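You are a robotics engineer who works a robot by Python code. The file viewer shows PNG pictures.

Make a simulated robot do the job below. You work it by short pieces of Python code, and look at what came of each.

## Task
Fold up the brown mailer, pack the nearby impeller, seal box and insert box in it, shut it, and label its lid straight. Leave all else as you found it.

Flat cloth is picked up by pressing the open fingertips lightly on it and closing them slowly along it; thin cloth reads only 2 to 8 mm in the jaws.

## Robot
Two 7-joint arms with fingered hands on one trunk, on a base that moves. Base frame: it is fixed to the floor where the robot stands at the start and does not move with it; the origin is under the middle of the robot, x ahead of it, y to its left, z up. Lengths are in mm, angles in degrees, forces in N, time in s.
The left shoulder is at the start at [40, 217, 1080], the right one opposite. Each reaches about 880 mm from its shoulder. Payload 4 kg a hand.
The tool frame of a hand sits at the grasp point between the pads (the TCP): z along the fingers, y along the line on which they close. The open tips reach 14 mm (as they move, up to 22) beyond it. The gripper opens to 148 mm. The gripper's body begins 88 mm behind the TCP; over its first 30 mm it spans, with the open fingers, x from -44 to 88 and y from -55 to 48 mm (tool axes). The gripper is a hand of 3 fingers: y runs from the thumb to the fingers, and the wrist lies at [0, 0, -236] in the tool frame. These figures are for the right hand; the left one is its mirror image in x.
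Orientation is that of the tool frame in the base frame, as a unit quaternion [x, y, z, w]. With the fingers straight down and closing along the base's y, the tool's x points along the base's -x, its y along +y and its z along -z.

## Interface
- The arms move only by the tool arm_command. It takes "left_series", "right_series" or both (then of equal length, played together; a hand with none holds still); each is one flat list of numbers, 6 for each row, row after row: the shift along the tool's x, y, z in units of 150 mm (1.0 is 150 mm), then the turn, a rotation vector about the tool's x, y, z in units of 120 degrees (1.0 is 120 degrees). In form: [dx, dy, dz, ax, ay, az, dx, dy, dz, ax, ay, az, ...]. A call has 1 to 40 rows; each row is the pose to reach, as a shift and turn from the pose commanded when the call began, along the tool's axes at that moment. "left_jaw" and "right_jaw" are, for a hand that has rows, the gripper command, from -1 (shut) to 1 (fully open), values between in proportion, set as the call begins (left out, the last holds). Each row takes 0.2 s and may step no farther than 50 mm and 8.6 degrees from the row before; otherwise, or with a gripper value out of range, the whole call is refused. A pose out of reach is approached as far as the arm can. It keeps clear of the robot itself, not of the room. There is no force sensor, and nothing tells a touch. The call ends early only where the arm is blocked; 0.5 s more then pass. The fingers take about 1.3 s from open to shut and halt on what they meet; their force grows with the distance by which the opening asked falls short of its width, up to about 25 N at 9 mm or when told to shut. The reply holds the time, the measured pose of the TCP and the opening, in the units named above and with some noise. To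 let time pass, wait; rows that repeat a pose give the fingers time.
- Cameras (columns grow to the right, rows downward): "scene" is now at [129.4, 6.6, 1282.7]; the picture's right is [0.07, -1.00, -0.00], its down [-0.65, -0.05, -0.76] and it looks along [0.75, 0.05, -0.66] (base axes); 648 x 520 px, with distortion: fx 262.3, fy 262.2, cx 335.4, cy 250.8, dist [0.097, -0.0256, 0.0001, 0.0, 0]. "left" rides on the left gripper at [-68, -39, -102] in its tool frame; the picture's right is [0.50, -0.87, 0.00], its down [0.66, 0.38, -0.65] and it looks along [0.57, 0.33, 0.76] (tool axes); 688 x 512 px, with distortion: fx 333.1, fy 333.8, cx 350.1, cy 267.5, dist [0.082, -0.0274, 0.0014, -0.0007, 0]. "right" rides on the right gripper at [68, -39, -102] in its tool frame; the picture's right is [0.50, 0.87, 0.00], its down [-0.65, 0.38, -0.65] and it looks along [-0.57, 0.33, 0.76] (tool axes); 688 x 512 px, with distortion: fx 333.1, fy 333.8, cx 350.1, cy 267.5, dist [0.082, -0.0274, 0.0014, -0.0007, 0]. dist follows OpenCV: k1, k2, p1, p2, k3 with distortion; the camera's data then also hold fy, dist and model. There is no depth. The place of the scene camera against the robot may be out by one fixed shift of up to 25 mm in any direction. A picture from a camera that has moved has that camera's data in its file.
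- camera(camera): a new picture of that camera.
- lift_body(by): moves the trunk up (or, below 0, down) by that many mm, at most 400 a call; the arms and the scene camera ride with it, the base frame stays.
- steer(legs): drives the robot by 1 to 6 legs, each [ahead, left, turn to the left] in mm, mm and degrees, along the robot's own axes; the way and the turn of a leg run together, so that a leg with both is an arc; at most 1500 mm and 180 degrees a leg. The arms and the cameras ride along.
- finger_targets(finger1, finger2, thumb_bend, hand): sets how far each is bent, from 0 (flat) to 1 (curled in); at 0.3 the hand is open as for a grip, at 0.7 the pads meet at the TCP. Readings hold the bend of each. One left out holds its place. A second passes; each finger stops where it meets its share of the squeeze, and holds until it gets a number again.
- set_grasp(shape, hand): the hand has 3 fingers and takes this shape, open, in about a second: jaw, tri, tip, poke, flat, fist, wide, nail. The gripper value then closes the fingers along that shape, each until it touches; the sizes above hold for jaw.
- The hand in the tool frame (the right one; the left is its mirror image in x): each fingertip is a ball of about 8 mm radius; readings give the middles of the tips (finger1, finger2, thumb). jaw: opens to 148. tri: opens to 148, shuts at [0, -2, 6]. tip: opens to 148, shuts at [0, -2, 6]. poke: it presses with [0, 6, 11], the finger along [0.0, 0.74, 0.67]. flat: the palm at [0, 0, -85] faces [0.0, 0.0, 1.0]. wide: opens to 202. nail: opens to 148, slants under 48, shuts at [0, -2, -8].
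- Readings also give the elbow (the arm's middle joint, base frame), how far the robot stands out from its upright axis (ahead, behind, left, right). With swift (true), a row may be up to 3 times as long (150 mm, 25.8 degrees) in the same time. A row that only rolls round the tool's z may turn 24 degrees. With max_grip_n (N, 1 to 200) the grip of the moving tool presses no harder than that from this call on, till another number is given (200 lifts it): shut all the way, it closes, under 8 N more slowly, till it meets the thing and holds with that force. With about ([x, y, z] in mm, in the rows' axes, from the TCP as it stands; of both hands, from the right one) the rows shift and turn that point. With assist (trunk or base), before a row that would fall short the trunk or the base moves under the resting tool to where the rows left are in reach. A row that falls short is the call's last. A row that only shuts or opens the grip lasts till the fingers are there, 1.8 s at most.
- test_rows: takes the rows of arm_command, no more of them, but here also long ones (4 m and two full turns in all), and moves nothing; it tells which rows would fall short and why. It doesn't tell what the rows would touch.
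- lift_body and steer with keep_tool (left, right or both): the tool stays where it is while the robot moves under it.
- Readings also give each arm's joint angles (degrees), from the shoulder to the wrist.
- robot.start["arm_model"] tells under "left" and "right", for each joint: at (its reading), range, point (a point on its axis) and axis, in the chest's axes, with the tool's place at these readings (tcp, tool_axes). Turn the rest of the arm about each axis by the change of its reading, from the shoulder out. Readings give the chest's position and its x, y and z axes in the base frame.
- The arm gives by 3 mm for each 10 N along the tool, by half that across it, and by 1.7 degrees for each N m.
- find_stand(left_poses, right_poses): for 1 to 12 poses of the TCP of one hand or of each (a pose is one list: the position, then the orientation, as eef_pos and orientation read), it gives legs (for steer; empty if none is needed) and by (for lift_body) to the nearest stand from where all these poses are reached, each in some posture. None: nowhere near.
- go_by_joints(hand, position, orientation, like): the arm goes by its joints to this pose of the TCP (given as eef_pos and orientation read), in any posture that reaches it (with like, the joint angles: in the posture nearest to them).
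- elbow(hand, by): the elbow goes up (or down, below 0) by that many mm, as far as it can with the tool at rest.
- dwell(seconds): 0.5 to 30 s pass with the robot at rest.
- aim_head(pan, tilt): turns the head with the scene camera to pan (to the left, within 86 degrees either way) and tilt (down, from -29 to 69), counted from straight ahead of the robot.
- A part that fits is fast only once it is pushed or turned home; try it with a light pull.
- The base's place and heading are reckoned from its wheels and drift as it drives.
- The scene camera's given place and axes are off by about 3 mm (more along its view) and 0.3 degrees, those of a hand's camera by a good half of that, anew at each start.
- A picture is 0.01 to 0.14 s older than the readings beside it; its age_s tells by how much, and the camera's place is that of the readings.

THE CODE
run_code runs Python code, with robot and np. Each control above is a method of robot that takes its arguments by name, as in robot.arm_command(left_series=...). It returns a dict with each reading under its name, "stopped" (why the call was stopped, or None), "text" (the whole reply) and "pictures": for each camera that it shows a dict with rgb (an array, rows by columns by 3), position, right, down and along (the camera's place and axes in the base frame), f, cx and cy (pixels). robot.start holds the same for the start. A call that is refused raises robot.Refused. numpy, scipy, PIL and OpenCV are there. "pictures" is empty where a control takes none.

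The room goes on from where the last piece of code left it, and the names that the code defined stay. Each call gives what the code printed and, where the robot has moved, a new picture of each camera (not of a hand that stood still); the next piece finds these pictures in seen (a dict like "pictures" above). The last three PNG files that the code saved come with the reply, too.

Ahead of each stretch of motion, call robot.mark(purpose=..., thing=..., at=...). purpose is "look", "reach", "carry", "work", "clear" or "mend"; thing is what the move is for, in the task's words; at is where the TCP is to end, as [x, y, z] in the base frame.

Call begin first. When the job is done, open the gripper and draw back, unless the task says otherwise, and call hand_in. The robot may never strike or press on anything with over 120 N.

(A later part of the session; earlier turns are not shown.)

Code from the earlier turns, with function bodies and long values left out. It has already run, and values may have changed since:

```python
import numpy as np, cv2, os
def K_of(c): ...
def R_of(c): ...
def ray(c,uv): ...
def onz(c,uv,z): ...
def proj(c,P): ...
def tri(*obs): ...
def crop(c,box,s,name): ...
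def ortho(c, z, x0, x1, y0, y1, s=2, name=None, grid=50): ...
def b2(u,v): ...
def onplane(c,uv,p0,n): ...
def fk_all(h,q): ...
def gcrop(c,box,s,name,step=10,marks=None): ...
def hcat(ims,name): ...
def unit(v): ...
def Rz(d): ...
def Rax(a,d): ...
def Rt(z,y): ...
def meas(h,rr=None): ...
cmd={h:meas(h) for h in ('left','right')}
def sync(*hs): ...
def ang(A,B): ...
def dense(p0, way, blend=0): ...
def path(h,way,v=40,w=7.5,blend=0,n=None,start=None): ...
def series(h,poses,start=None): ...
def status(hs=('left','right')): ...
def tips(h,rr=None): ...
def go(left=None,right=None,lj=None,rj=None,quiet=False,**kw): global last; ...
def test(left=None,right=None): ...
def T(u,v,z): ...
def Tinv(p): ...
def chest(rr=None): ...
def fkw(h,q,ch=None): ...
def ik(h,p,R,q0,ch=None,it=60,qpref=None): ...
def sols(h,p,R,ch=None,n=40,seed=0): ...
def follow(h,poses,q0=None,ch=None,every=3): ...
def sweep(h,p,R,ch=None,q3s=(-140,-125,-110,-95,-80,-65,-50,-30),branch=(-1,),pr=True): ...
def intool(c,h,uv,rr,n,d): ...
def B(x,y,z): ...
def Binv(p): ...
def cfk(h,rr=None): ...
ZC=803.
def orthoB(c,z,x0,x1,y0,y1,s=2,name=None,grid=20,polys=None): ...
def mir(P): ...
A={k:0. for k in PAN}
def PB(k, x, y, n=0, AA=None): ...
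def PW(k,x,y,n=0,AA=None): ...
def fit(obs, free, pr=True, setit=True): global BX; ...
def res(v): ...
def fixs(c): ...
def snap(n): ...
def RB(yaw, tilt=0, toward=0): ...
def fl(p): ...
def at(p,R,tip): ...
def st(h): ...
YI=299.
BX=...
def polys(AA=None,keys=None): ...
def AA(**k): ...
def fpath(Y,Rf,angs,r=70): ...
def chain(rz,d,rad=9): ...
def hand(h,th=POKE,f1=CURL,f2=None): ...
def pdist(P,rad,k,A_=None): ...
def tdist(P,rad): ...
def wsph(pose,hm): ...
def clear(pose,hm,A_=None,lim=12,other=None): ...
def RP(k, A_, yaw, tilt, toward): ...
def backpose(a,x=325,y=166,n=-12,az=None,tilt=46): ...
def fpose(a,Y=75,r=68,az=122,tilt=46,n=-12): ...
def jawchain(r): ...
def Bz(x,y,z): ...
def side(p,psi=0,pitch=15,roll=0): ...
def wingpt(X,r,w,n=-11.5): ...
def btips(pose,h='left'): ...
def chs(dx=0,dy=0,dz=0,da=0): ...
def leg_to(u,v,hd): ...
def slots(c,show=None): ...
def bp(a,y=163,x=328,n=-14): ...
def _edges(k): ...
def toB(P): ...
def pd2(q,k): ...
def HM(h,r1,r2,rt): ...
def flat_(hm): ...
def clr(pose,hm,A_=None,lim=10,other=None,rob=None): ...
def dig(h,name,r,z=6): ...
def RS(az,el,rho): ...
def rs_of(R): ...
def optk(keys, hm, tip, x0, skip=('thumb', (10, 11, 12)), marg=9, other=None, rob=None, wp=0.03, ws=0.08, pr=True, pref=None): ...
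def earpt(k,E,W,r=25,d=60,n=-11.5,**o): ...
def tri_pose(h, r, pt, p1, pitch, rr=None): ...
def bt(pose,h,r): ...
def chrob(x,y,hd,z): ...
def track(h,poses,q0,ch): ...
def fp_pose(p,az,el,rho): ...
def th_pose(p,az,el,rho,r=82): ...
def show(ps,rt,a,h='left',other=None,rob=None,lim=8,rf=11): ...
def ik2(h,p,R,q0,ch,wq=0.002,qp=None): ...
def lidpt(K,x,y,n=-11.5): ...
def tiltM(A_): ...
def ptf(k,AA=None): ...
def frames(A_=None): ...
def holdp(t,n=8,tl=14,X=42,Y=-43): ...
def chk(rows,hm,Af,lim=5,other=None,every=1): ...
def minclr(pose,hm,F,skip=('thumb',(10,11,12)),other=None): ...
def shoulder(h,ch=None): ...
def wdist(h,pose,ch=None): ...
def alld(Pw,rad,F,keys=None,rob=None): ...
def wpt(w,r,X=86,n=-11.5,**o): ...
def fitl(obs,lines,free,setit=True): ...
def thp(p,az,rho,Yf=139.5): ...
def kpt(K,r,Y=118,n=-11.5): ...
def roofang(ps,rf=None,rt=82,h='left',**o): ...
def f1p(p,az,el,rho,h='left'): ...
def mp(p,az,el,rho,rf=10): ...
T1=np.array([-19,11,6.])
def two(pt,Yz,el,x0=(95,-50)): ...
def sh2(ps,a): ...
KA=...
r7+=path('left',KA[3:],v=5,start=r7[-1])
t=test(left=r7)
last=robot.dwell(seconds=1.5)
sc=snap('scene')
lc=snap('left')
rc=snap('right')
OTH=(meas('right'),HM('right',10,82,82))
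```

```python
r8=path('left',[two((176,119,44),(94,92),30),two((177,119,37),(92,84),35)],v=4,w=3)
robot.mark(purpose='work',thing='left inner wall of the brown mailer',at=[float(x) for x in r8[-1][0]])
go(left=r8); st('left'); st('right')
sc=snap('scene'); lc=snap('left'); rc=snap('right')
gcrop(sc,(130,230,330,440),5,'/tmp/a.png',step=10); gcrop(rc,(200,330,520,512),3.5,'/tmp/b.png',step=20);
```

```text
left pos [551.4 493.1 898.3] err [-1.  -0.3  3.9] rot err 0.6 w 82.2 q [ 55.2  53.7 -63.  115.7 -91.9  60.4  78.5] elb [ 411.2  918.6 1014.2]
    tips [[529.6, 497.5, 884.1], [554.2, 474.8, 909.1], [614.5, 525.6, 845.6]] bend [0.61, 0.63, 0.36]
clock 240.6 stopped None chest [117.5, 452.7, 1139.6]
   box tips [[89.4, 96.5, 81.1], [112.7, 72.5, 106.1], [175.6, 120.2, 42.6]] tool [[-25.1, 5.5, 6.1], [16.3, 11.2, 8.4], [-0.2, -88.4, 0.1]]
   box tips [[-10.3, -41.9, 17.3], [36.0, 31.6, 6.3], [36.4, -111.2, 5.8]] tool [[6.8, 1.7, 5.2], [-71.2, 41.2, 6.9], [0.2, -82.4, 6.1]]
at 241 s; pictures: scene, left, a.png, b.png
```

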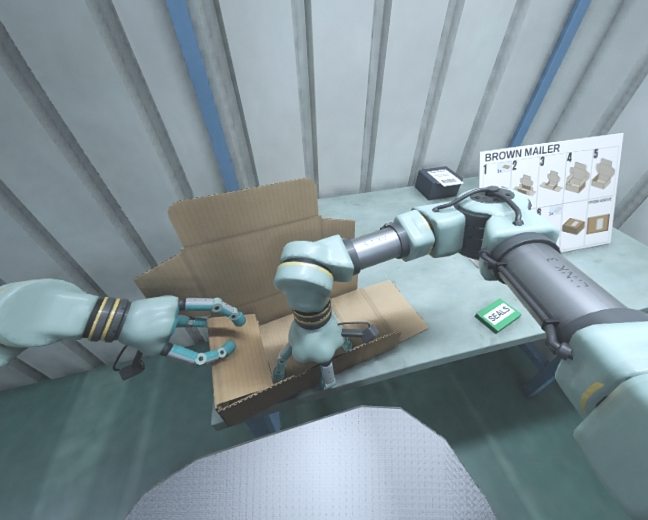

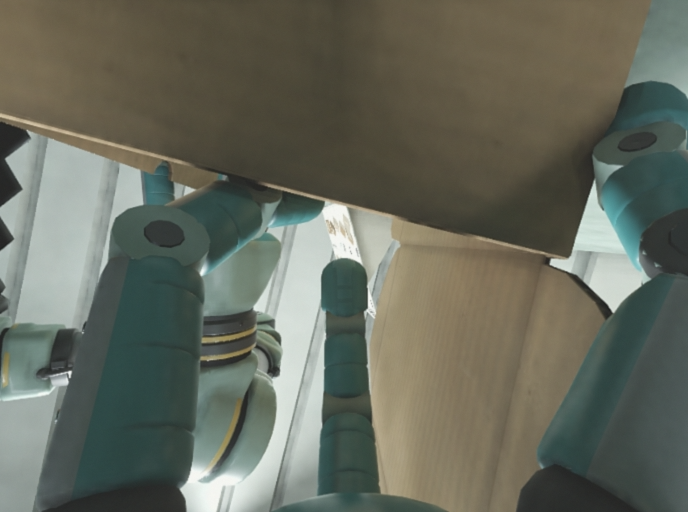

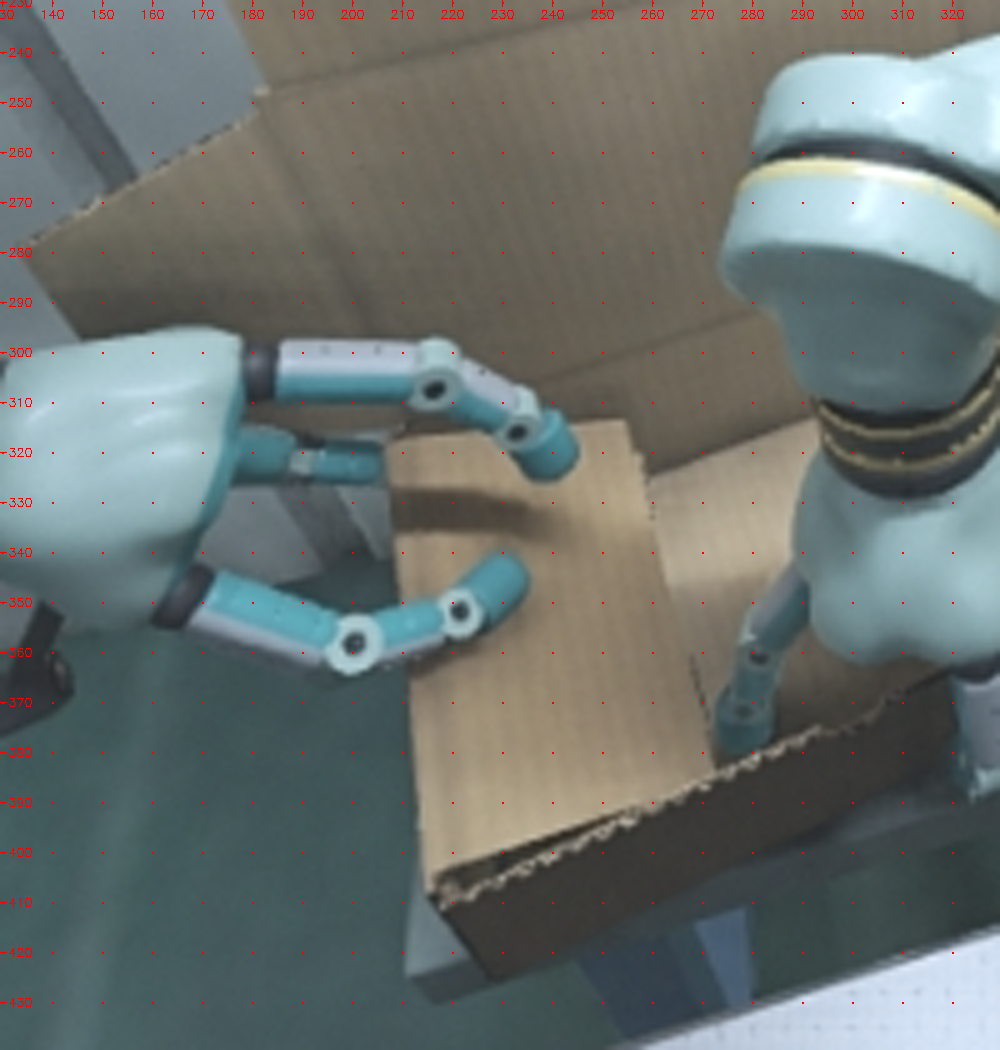

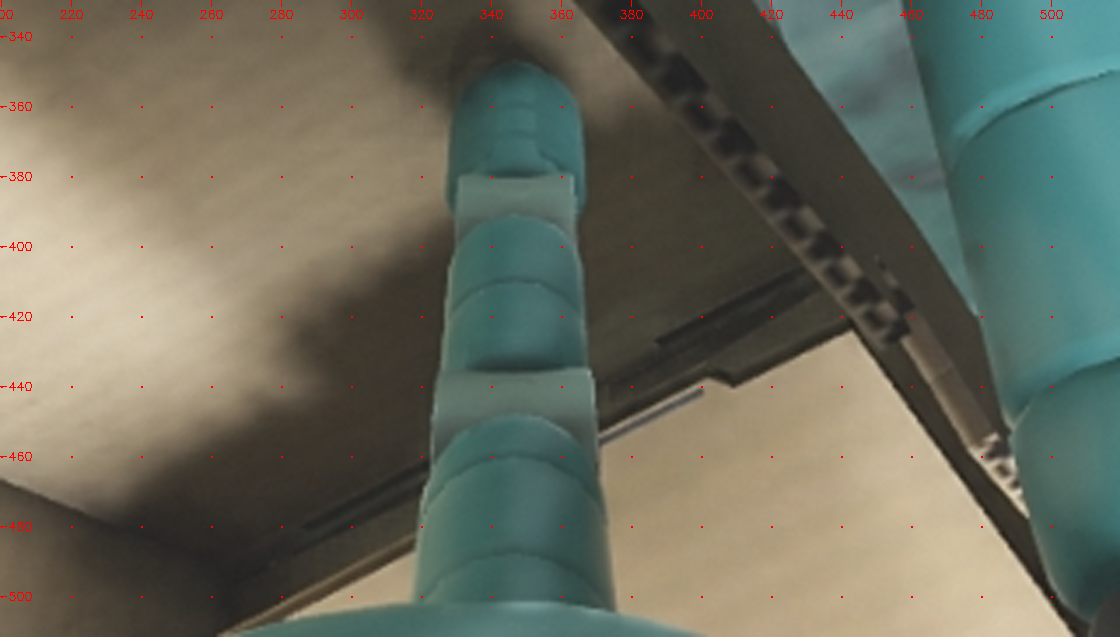

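```python
A.update(RL=70.,IL=45.,FL=92.,KL=92.,F=85.)
fitl([(sc,(254.5,313.5),'IL',166.5,YI,-3),(rc,(443,423.5),'IL',5,YI,-3),(rc,(408,440),'IL',24,YI,-3),(sc,(214.5,406),'OL',0,211,-3)],[],['RL','IL'])
def bright(c,g=2.2):
    d=dict(c); d['rgb']=np.clip(c['rgb'].astype(float)*g,0,255).astype(np.uint8); return d
gcrop(bright(rc),(230,370,470,512),5,'/tmp/b.png',step=20,marks=polys(keys=['KL','FL','IL']));
gcrop(bright(rc),(230,370,470,512),5,'/tmp/a.png',step=0);
```

```text
o [445.3 396.6   0. ] T [  12.8 -150.9] a 2.9 {'RL': 73, 'IL': 45} res [4.8 2.6 2.  3.1] []
at 241 s; pictures: b.png, a.png
```

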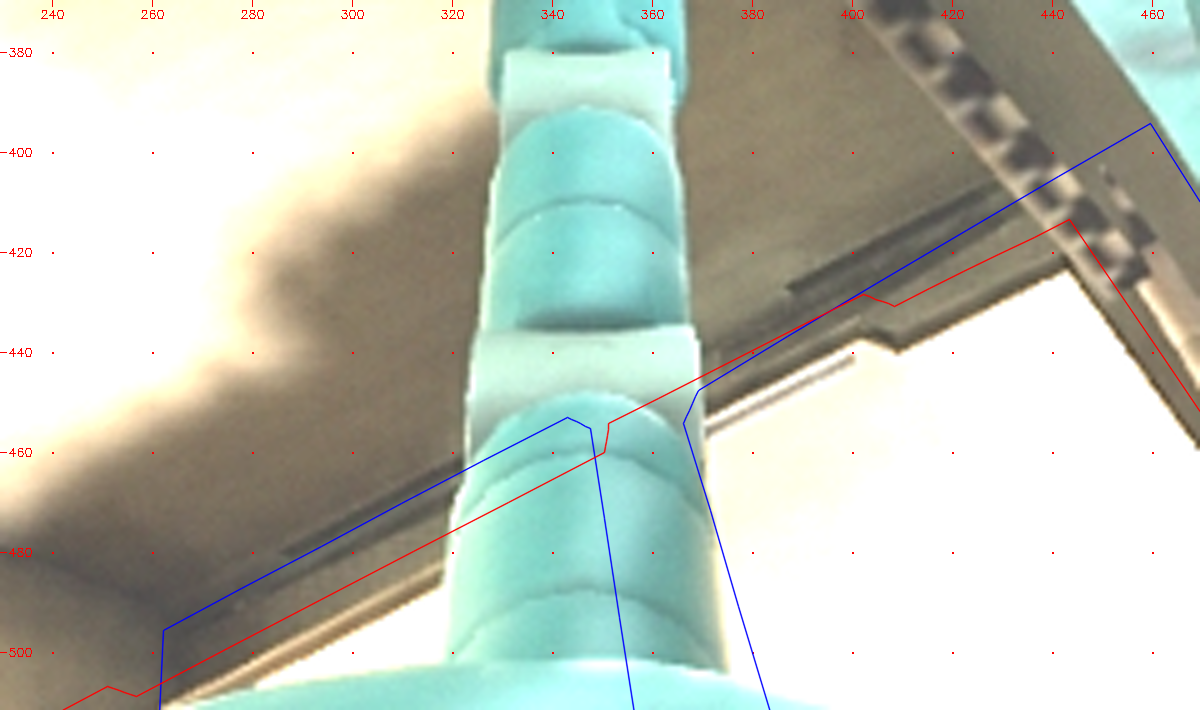

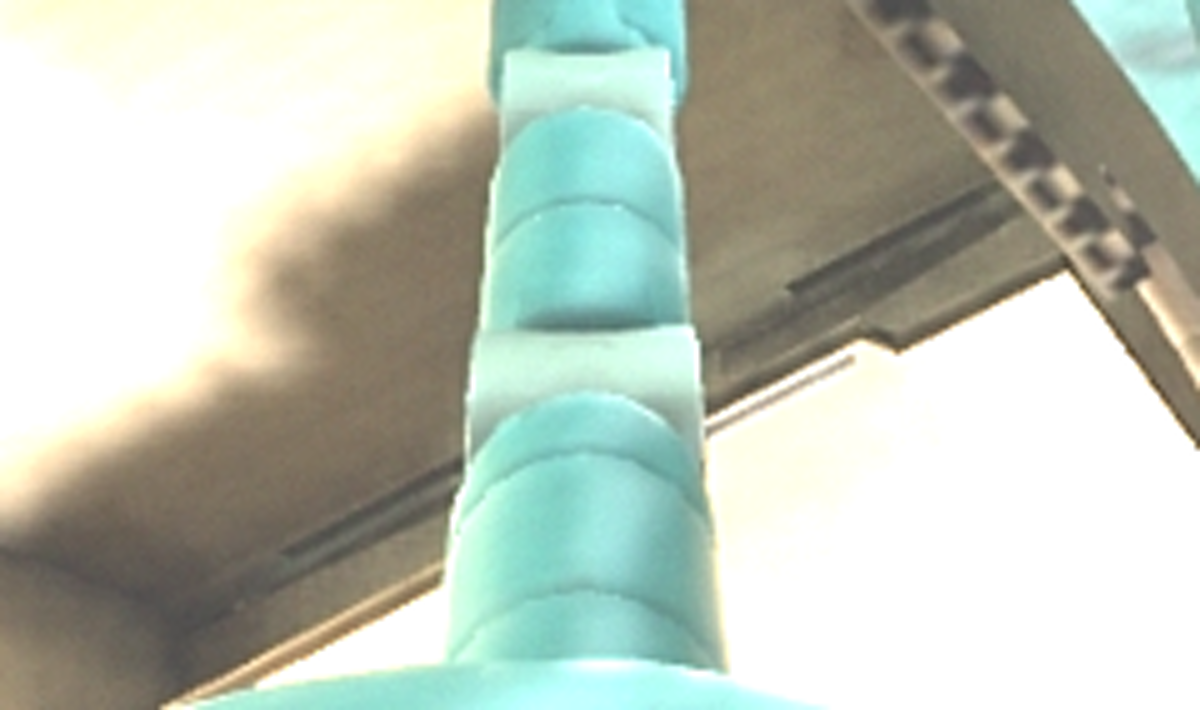

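```python
def f1q(p,az,el,rho): return at(Bz(*p),RS(az,el,rho),T1)
print(toB(cmd['left'][0]+cmd['left'][1]@T1),rs_of(cmd['left'][1]))
K7=[f1q((90,91,84),100,40,-55),f1q((88,90,84),104,48,-50),f1q((84,88,83),101,56,-28),f1q((80,86,82),98,61,-12)]
for ps in K7: ph=roofang(ps,OL=90); print(ph,end=' '); sh2(ps,AA(K=86,OL=90,RL=70,IL=ph-70))
r9=path('left',K7,v=8,w=5,blend=3); follow('left',r9,every=4); t=test(left=r9)
print(toB(r9[-1][0]+r9[-1][1]@dig('left','thumb',48)))
```

```text
[90.4 92.  84. ] [ 82.3  35.  -42.9]
121.0 [100.  40. -55.] f1 [90. 91. 84.] th [176. 137.  55.] thumb12-K -1, thumb12-KL -6, thumb12-OL -8, f17-RL 2, f17-IL 1
116.0 [104.  48. -50.] f1 [88. 90. 84.] th [165. 150.  54.] thumb12-OL 4, f112-IL 1
116.0 [101.  56. -28.] f1 [84. 88. 83.] th [134. 167.  42.] f112-IL 1
116.0 [ 98.  61. -12.] f1 [80. 86. 82.] th [107. 175.  40.] f112-IL 1
0 [551.7 494.  895.6] q [ 55.  54. -64. 118. -98.  57.  85.] e 0 0 elb [ 407.  921. 1016.] wr [ 550.  682. 1037.]
4 [549.1 495.4 896.8] q [  60.   53.  -68.  130. -126.   65.  116.] e 0 0 elb [ 420.  916. 1030.] wr [ 504.  652. 1067.]
8 [545.9 497.4 891.8] q [  63.   50.  -68.  129. -129.   78.  132.] e 0 0 elb [ 440.  896. 1035.] wr [ 510.  630. 1083.]
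12 [539.6 499.2 886.9] q [  65.   46.  -68.  127. -129.   88.  146.] e 0 0 elb [ 456.  878. 1037.] wr [ 518.  611. 1093.]
every row is in reach
left fingertips at the last pose, as now bent (base frame): [[514.0, 492.0, 880.0], [555.0, 485.0, 885.0], [543.0, 578.0, 843.0]]
[104.  136.9  55.9]
at 241 s; pictures: scene
```

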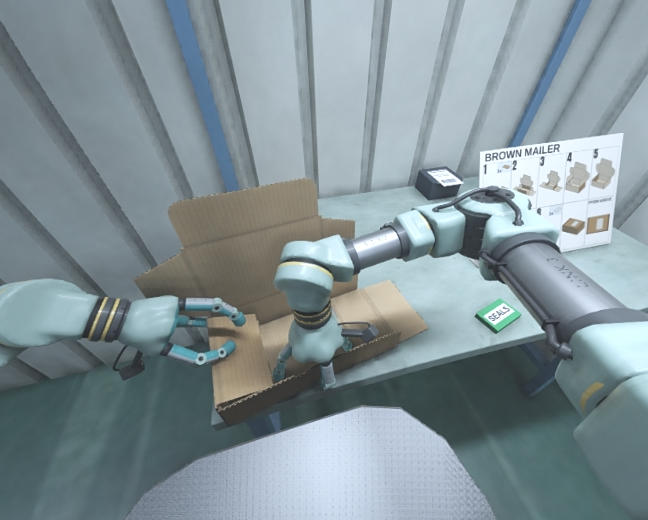

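```python
go(left=r9); st('left')
last=robot.finger_targets(thumb_bend=0.47,hand='left'); st('left'); print(last['left_bend']); st('right')
sc=snap('scene'); lc=snap('left'); rc=snap('right')
gcrop(sc,(130,230,330,440),5,'/tmp/a.png',step=10); gcrop(bright(rc,1.6),(200,330,520,512),3.5,'/tmp/b.png',step=20);
```

```text
left pos [539.9 497.7 887.3] err [ 0.3 -1.5  0.4] rot err 0.2 w 70.6 q [  65.2   46.2  -67.6  128.6 -129.8   88.6  146.9] elb [ 456.4  876.  1036.7]
    tips [[516.1, 495.1, 880.3], [556.4, 483.9, 887.0], [543.4, 568.5, 847.3]] bend [0.63, 0.63, 0.39]
clock 243.8 stopped None chest [118.1, 450.3, 1139.0]
   box tips [[75.7, 94.7, 77.3], [115.4, 81.6, 84.0], [106.7, 166.7, 44.3]] tool [[-24.4, 0.0, 5.2], [16.3, 11.2, 8.4], [-0.2, -81.4, 1.3]]
   box tips [[73.2, 94.8, 76.0], [112.3, 81.0, 83.1], [101.9, 137.6, 53.7]] tool [[-23.9, -0.7, 5.2], [16.3, 11.2, 8.4], [0.3, -51.3, 6.1]]
[0.63, 0.63, 0.47]
   box tips [[-9.8, -40.6, 18.4], [36.0, 31.3, 6.1], [36.5, -111.4, 5.9]] tool [[5.9, 2.9, 4.1], [-71.2, 41.2, 6.9], [0.2, -82.4, 6.1]]
at 245 s; pictures: scene, left, a.png, b.png
```

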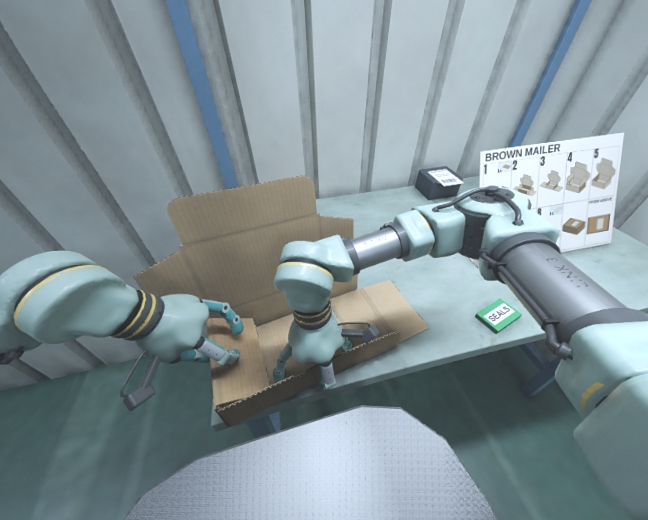

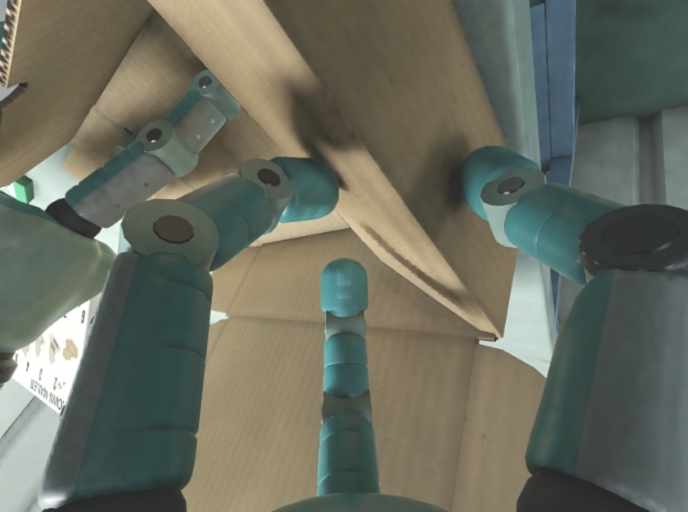

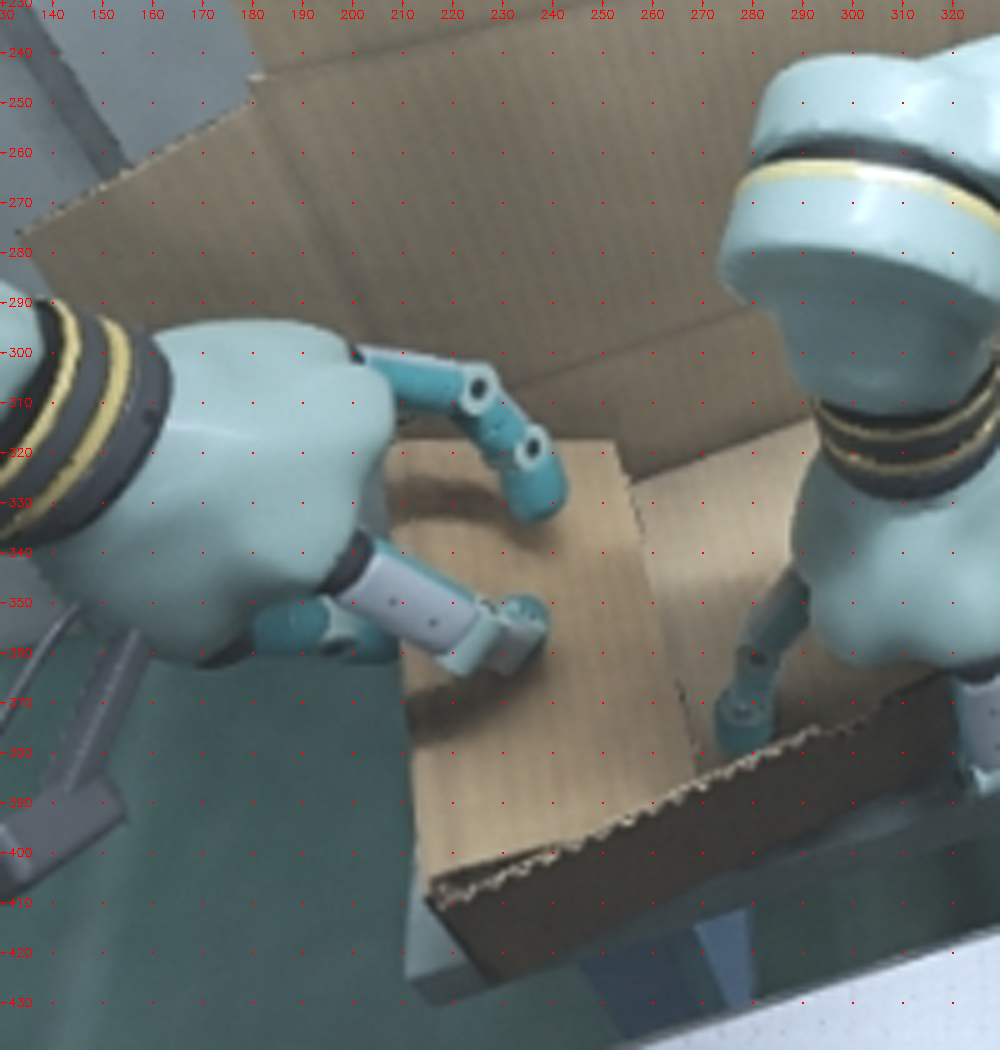

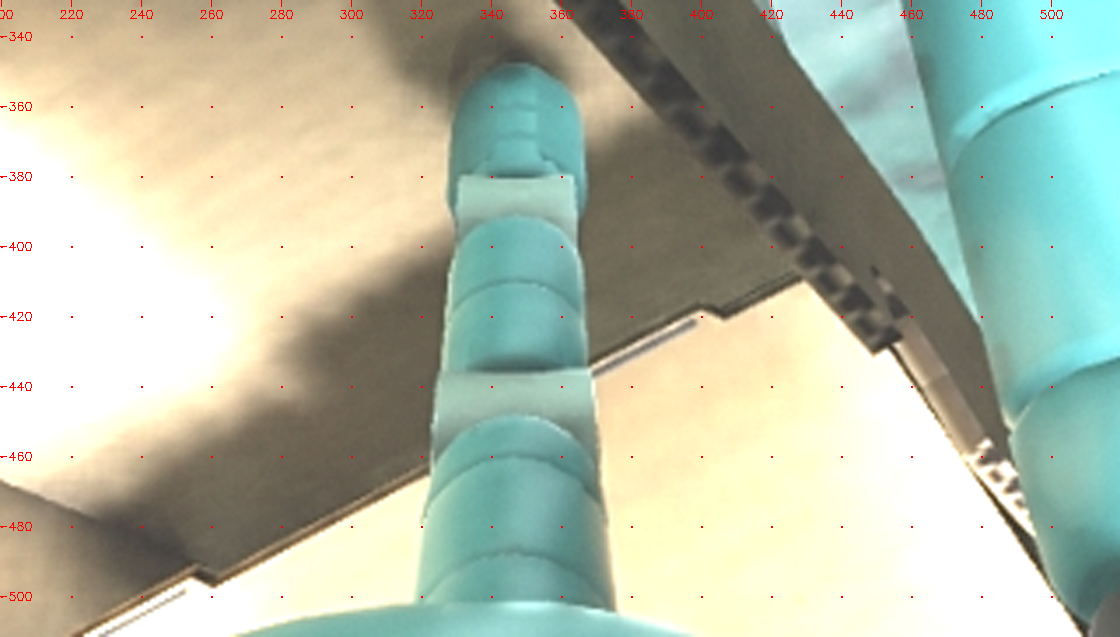

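```python
def tq(p,az,el,rho,r): return at(Bz(*p),RS(az,el,rho),dig('left','thumb',r))
K8=[tq((101,139,48),99,70,-12,51),tq((100,139,33),102,80,-13,51)]
for ps in K8: ph=roofang(ps,OL=90); print(ph,end=' '); show(ps,51,AA(K=87,OL=90,RL=80,IL=ph-80),other=OTH,rf=22)
r10=path('left',K8,v=6,w=3.5,blend=3); t=test(left=r10)
if 'every row' in t['text']:
    robot.mark(purpose='work',thing='left inner wall of the brown mailer',at=[float(x) for x in r10[-1][0]])
    go(left=r10); st('left'); st('right')
    sc=snap('scene'); lc=snap('left'); rc=snap('right')
    gcrop(sc,(130,230,330,440),5,'/tmp/a.png',step=10); gcrop(bright(rc,1.3),(200,330,520,512),3.5,'/tmp/b.png',step=20);
```

```text
130.0 [ 99.  70. -12.] f1 [78, 81, 67] f2 [116, 80, 70] th [101, 139, 48] | thumb12-KL 6, thumb12-OL -0, f112-IL 2, f212-IL 5
146.0 [102.  80. -13.] f1 [80, 78, 43] f2 [118, 78, 44] th [100, 139, 33] | thumb12-KL 6, thumb12-OL -0, f112-IL 1, f212-IL 3
every row is in reach
left fingertips at the last pose, as now bent (base frame): [[515.0, 491.0, 843.0], [555.0, 479.0, 843.0], [537.0, 541.0, 834.0]]
left pos [538.4 490.8 850.7] err [-0.9 -0.5  0.2] rot err 0.5 w 38.1 q [  74.    34.   -81.   121.5 -138.2  106.   150.8] elb [ 506.7  804.5 1055.7]
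    tips [[508.8, 495.6, 844.2], [555.5, 479.1, 845.0], [537.2, 540.4, 836.3]] bend [0.62, 0.63, 0.47]
clock 246.6 stopped None chest [118.1, 450.0, 1139.0]
   box tips [[68.5, 95.6, 41.2], [114.2, 76.8, 42.0], [99.1, 138.9, 33.3]] tool [[-29.6, -6.8, 4.2], [16.3, 11.2, 8.4], [0.3, -51.3, 6.1]]
   box tips [[-9.8, -40.7, 18.3], [37.6, 31.7, 7.4], [36.5, -111.5, 6.0]] tool [[5.9, 2.9, 4.1], [-72.5, 41.0, 5.1], [0.2, -82.4, 6.1]]
at 247 s; pictures: scene, left, a.png, b.png
```

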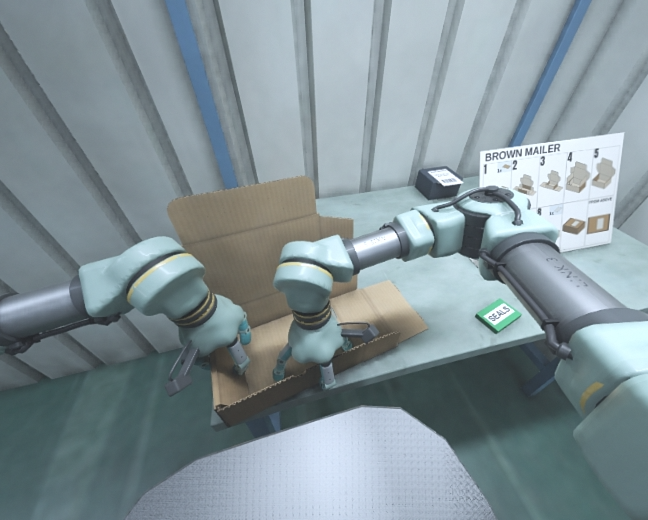

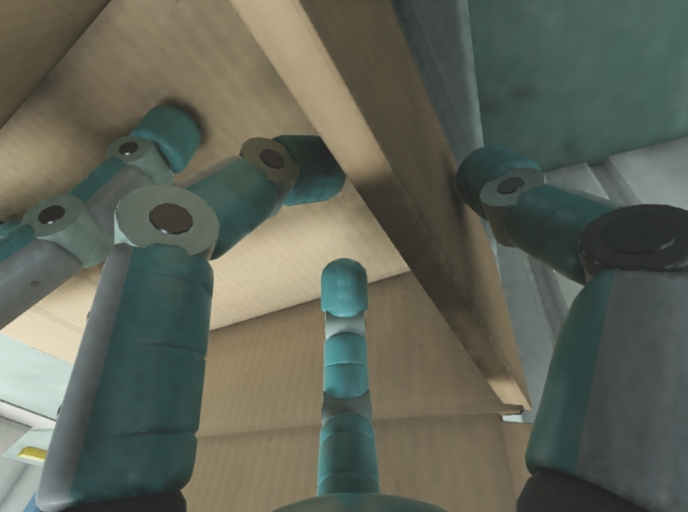

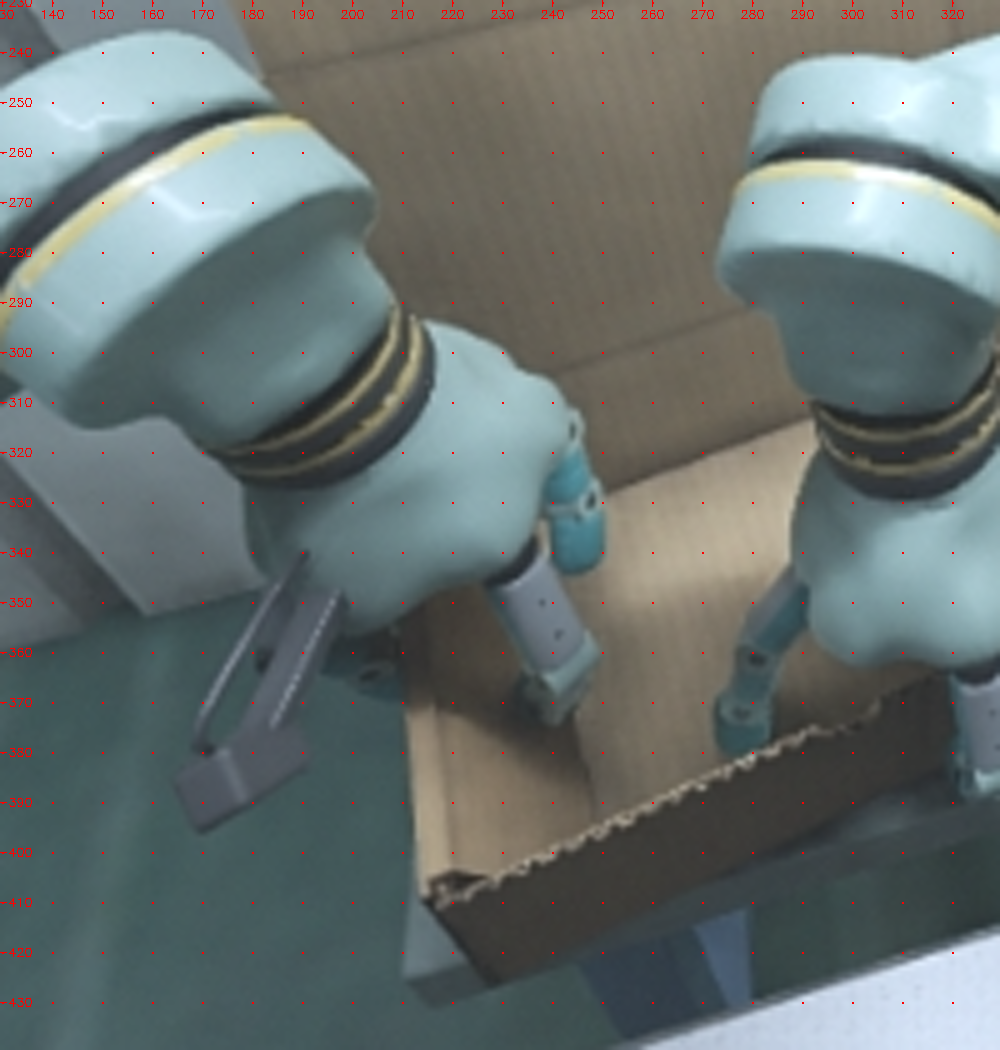

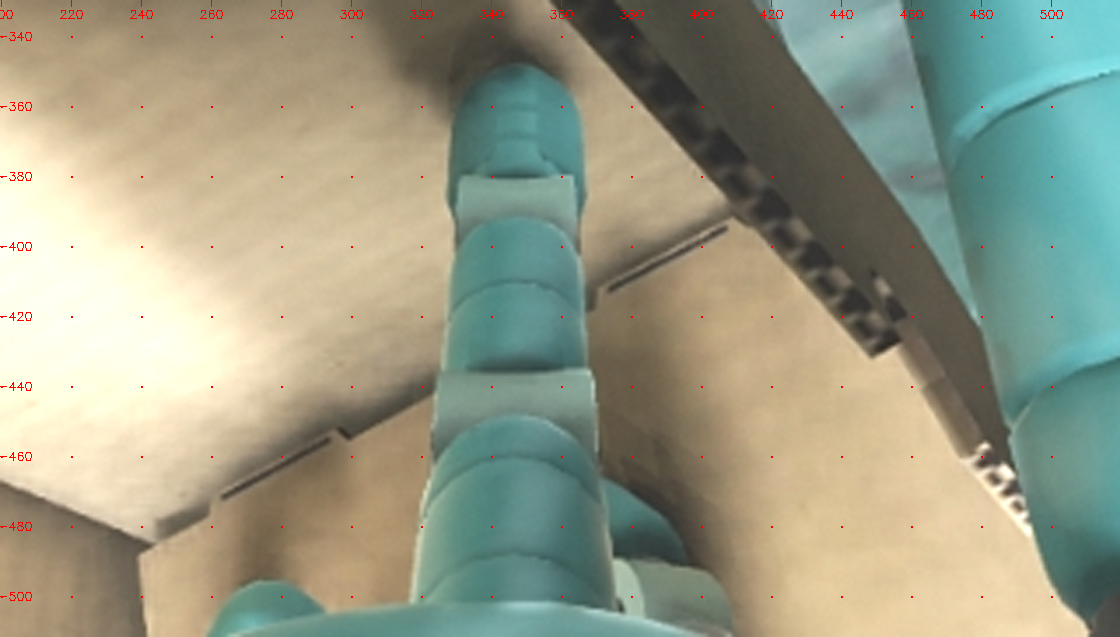

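```python
last=robot.finger_targets(finger1=0.69,finger2=0.69,thumb_bend=0.64,hand='left'); st('left'); print(last['left_bend']); st('right'); status(['left'])
rc=snap('right'); gcrop(bright(rc,1.3),(200,330,520,512),3.5,'/tmp/b.png',step=20);
```

```text
box tips [[86.6, 86.6, 39.1], [108.1, 88.4, 42.1], [99.0, 132.5, 31.1]] tool [[-12.0, 6.7, 8.6], [9.6, 5.0, 6.3], [-0.4, -40.1, 10.0]]
[0.65, 0.68, 0.57]
   box tips [[-9.6, -40.7, 18.4], [38.1, 29.9, 6.8], [36.4, -111.7, 5.9]] tool [[5.9, 2.9, 4.1], [-71.8, 39.5, 5.9], [0.2, -82.4, 6.1]]
left pos [538.7 495.9 850.1] err [-0.6  4.6 -0.4] rot err 1.1 w 34.6 q [  74.5   34.2  -81.4  121.5 -138.1  106.7  150.3] elb [ 505.3  807.  1059.3]
    tips [[527.4, 487.5, 842.1], [548.8, 490.4, 845.1], [537.4, 534.0, 834.1]] bend [0.65, 0.68, 0.57]
clock 247.9 stopped None chest [118.6, 453.1, 1139.7]
at 248 s; pictures: scene, left, b.png
```

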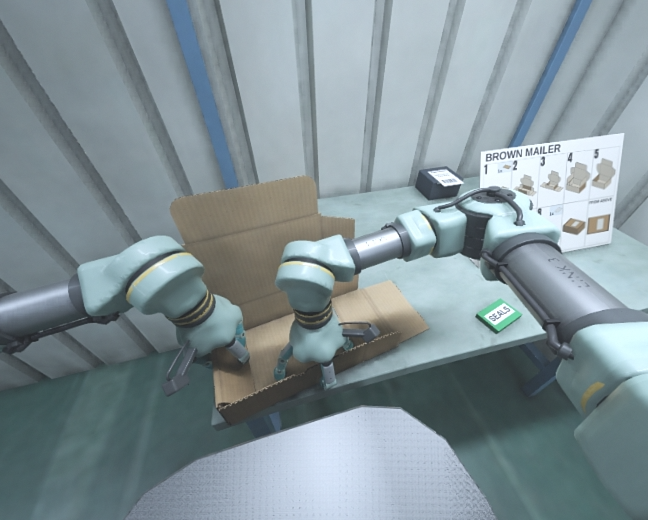

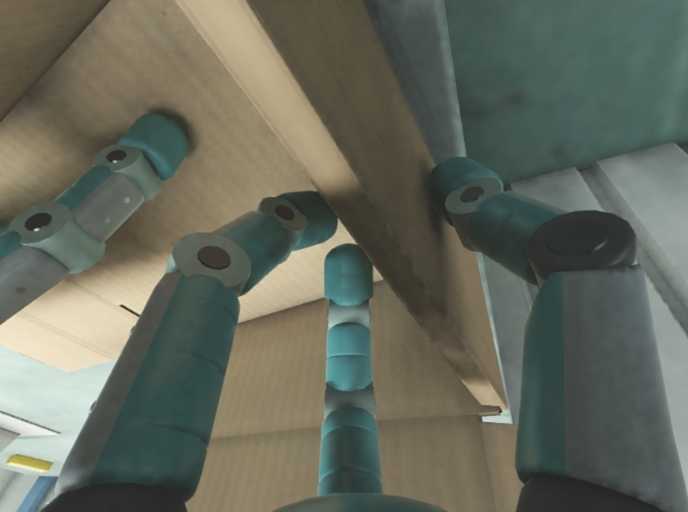

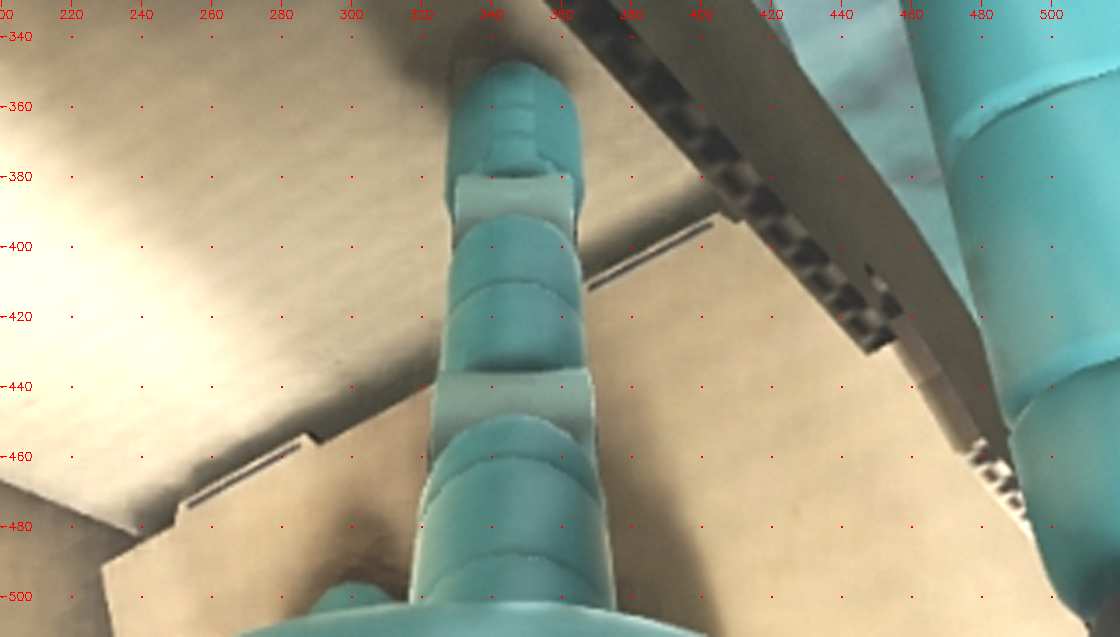

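```python
p0,Rr=cmd['left']; ey=Rz(BX['a'])@[0,1,0]
r11=path('left',[(p0+26*ey,Rr)],v=3.0)
go(left=r11); st('left'); st('right')
sc=snap('scene'); lc=snap('left'); rc=snap('right')
gcrop(sc,(130,230,330,440),5,'/tmp/a.png',step=10); gcrop(bright(rc,1.3),(200,330,520,512),3.5,'/tmp/b.png',step=20);
```

```text
left pos [538.3 515.2 848.3] err [ 0.3 -2.  -2.2] rot err 0.5 w 22.2 q [  73.5   38.3  -80.6  123.8 -137.5  105.   148.6] elb [ 497.6  830.3 1056.8]
    tips [[535.1, 500.0, 841.7], [547.3, 503.5, 842.4], [538.6, 536.6, 836.1]] bend [0.67, 0.66, 0.65]
clock 250.2 stopped None chest [117.7, 451.4, 1139.2]
   box tips [[95.0, 98.7, 38.7], [107.3, 101.6, 39.4], [100.3, 135.1, 33.1]] tool [[-4.0, 13.8, 8.8], [8.3, 10.8, 8.2], [0.5, -23.1, 8.5]]
   box tips [[-9.3, -41.7, 18.7], [38.2, 28.9, 7.2], [36.8, -112.6, 6.3]] tool [[5.9, 2.9, 4.1], [-71.8, 39.5, 5.9], [0.2, -82.4, 6.1]]
at 250 s; pictures: scene, left, a.png, b.png
```

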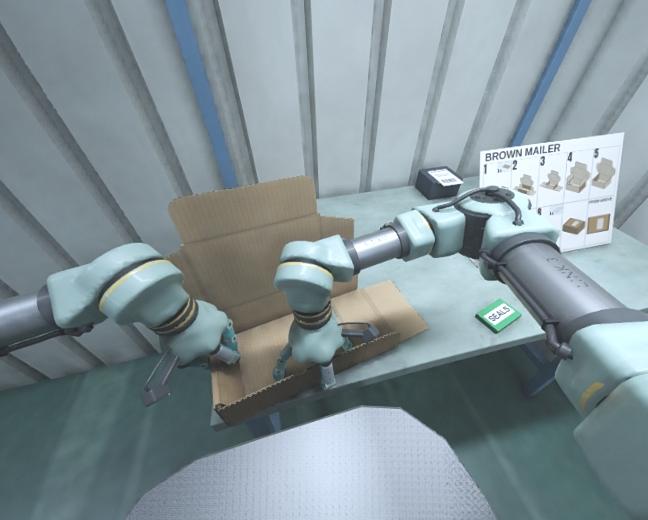

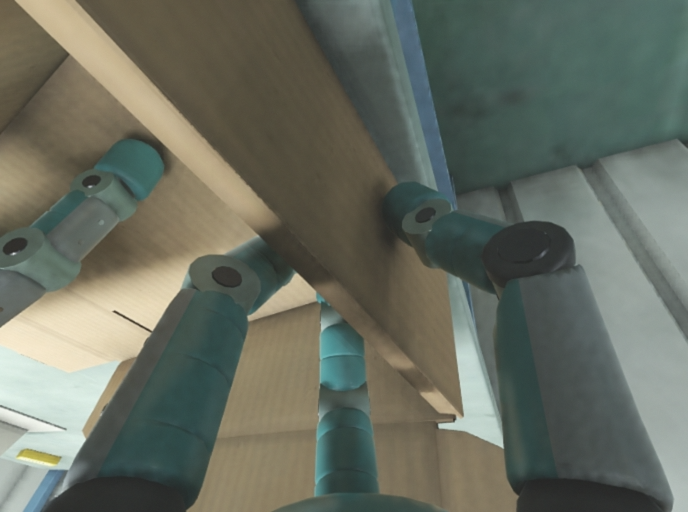

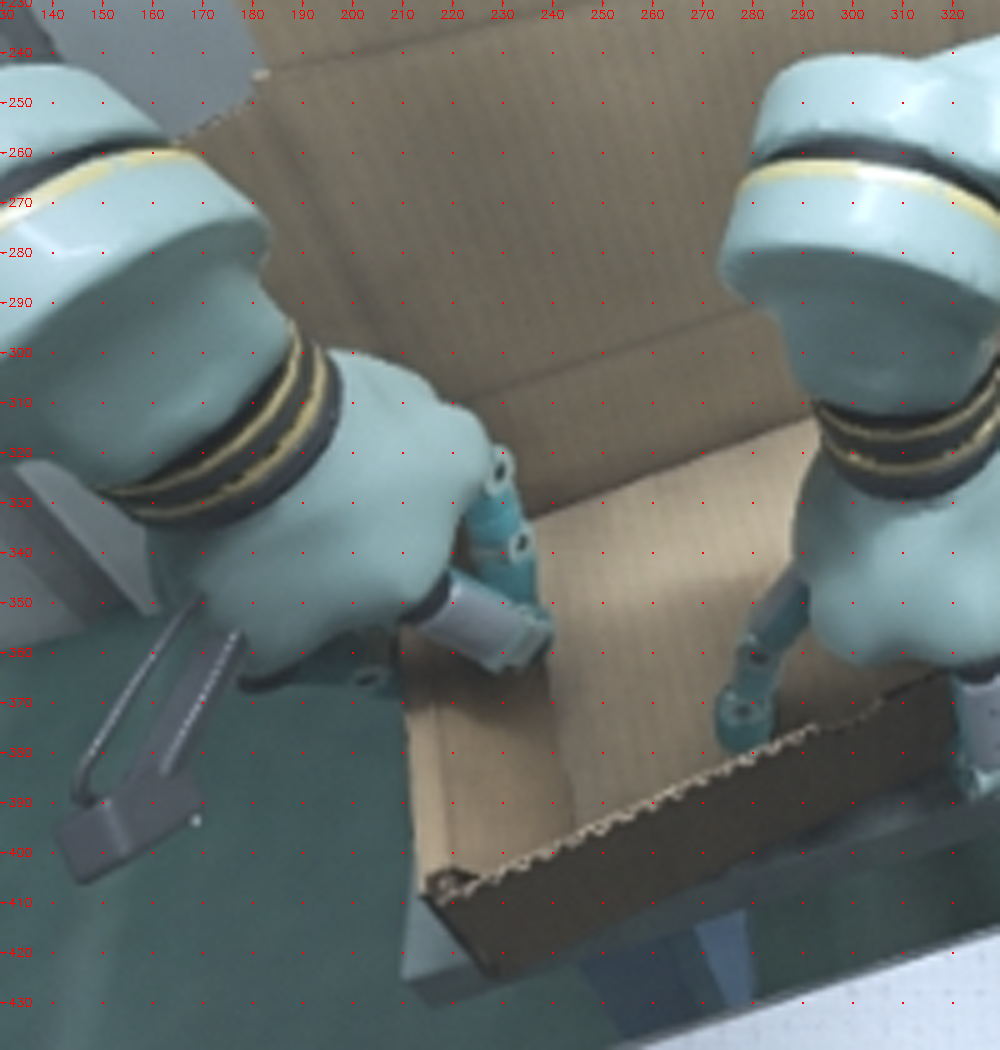

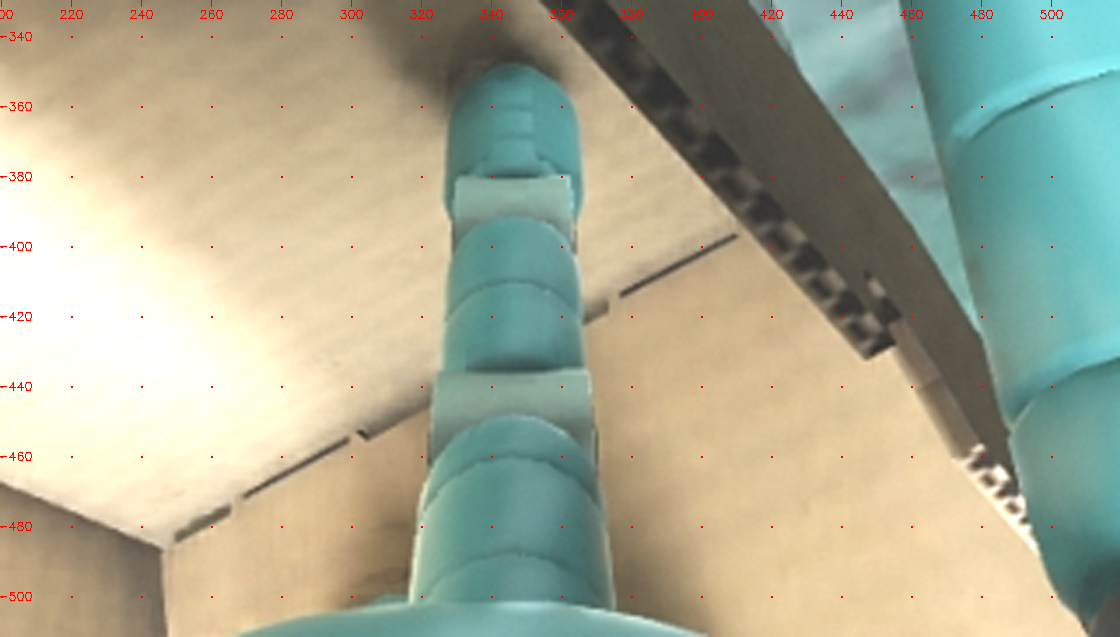

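```python
A.update(RL=90.,IL=70.,OL=90.)
obs=[(rc,(246,487),'IL',166.5,YI,-3),(rc,(306,455),'IL',114,YI,-3),(rc,(265,474),'IL',148,YI,-3),(rc,(373,419),'IL',57,YI,-3),(lc,(463,415),'OL',172.5,211,-3),(lc,(441,420),'IL',169.5,218.4,-3),(sc,(214,407.5),'OL',0,211,-3),(rc,(119,61),'base',23,-121.9)]
fitl(obs,[(rc,(210,471),'base',(171.5,0),(171.5,100))],['x','y','OL','RL','IL'],setit=False)
fitl(obs,[(rc,(210,471),'base',(171.5,0),(171.5,100))],['x','y','z','a','OL','RL','IL'],setit=False)
fitl(obs,[(rc,(210,471),'base',(171.5,0),(171.5,100))],['OL','IL'])
print(PB('IL',86,301.7)-[0,0,ZC])
gcrop(lc,(380,340,500,450),8,'/tmp/a.png',step=10); gcrop(rc,(230,380,430,512),6,'/tmp/b.png',step=0); gcrop(lc,(0,0,688,512),1.6,'/tmp/c.png',step=20,marks=polys(keys=['OL','RL','IL']));
```

```text
o [445.5 393.5   0. ] T [  13.4 -154. ] a 2.9 {'OL': 89, 'RL': 88, 'IL': 79} res [1.  0.5 1.4 1.3 2.6 2.4 4.1 2.7] [-0.9]
o [444.6 393.2   2. ] T [  12.5 -154.4] a 3.9 {'OL': 90, 'RL': 96, 'IL': 67} res [1.2 0.5 1.6 2.2 3.1 2.1 2.5 0.9] [-0.5]
o [445.3 396.6   0. ] T [  12.8 -150.9] a 2.9 {'OL': 91, 'IL': 75} res [0.9 0.7 1.1 1.5 2.8 2.5 4.  4.1] [-1.]
[86.  99.4  1.9]
at 250 s; pictures: a.png, b.png, c.png
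```

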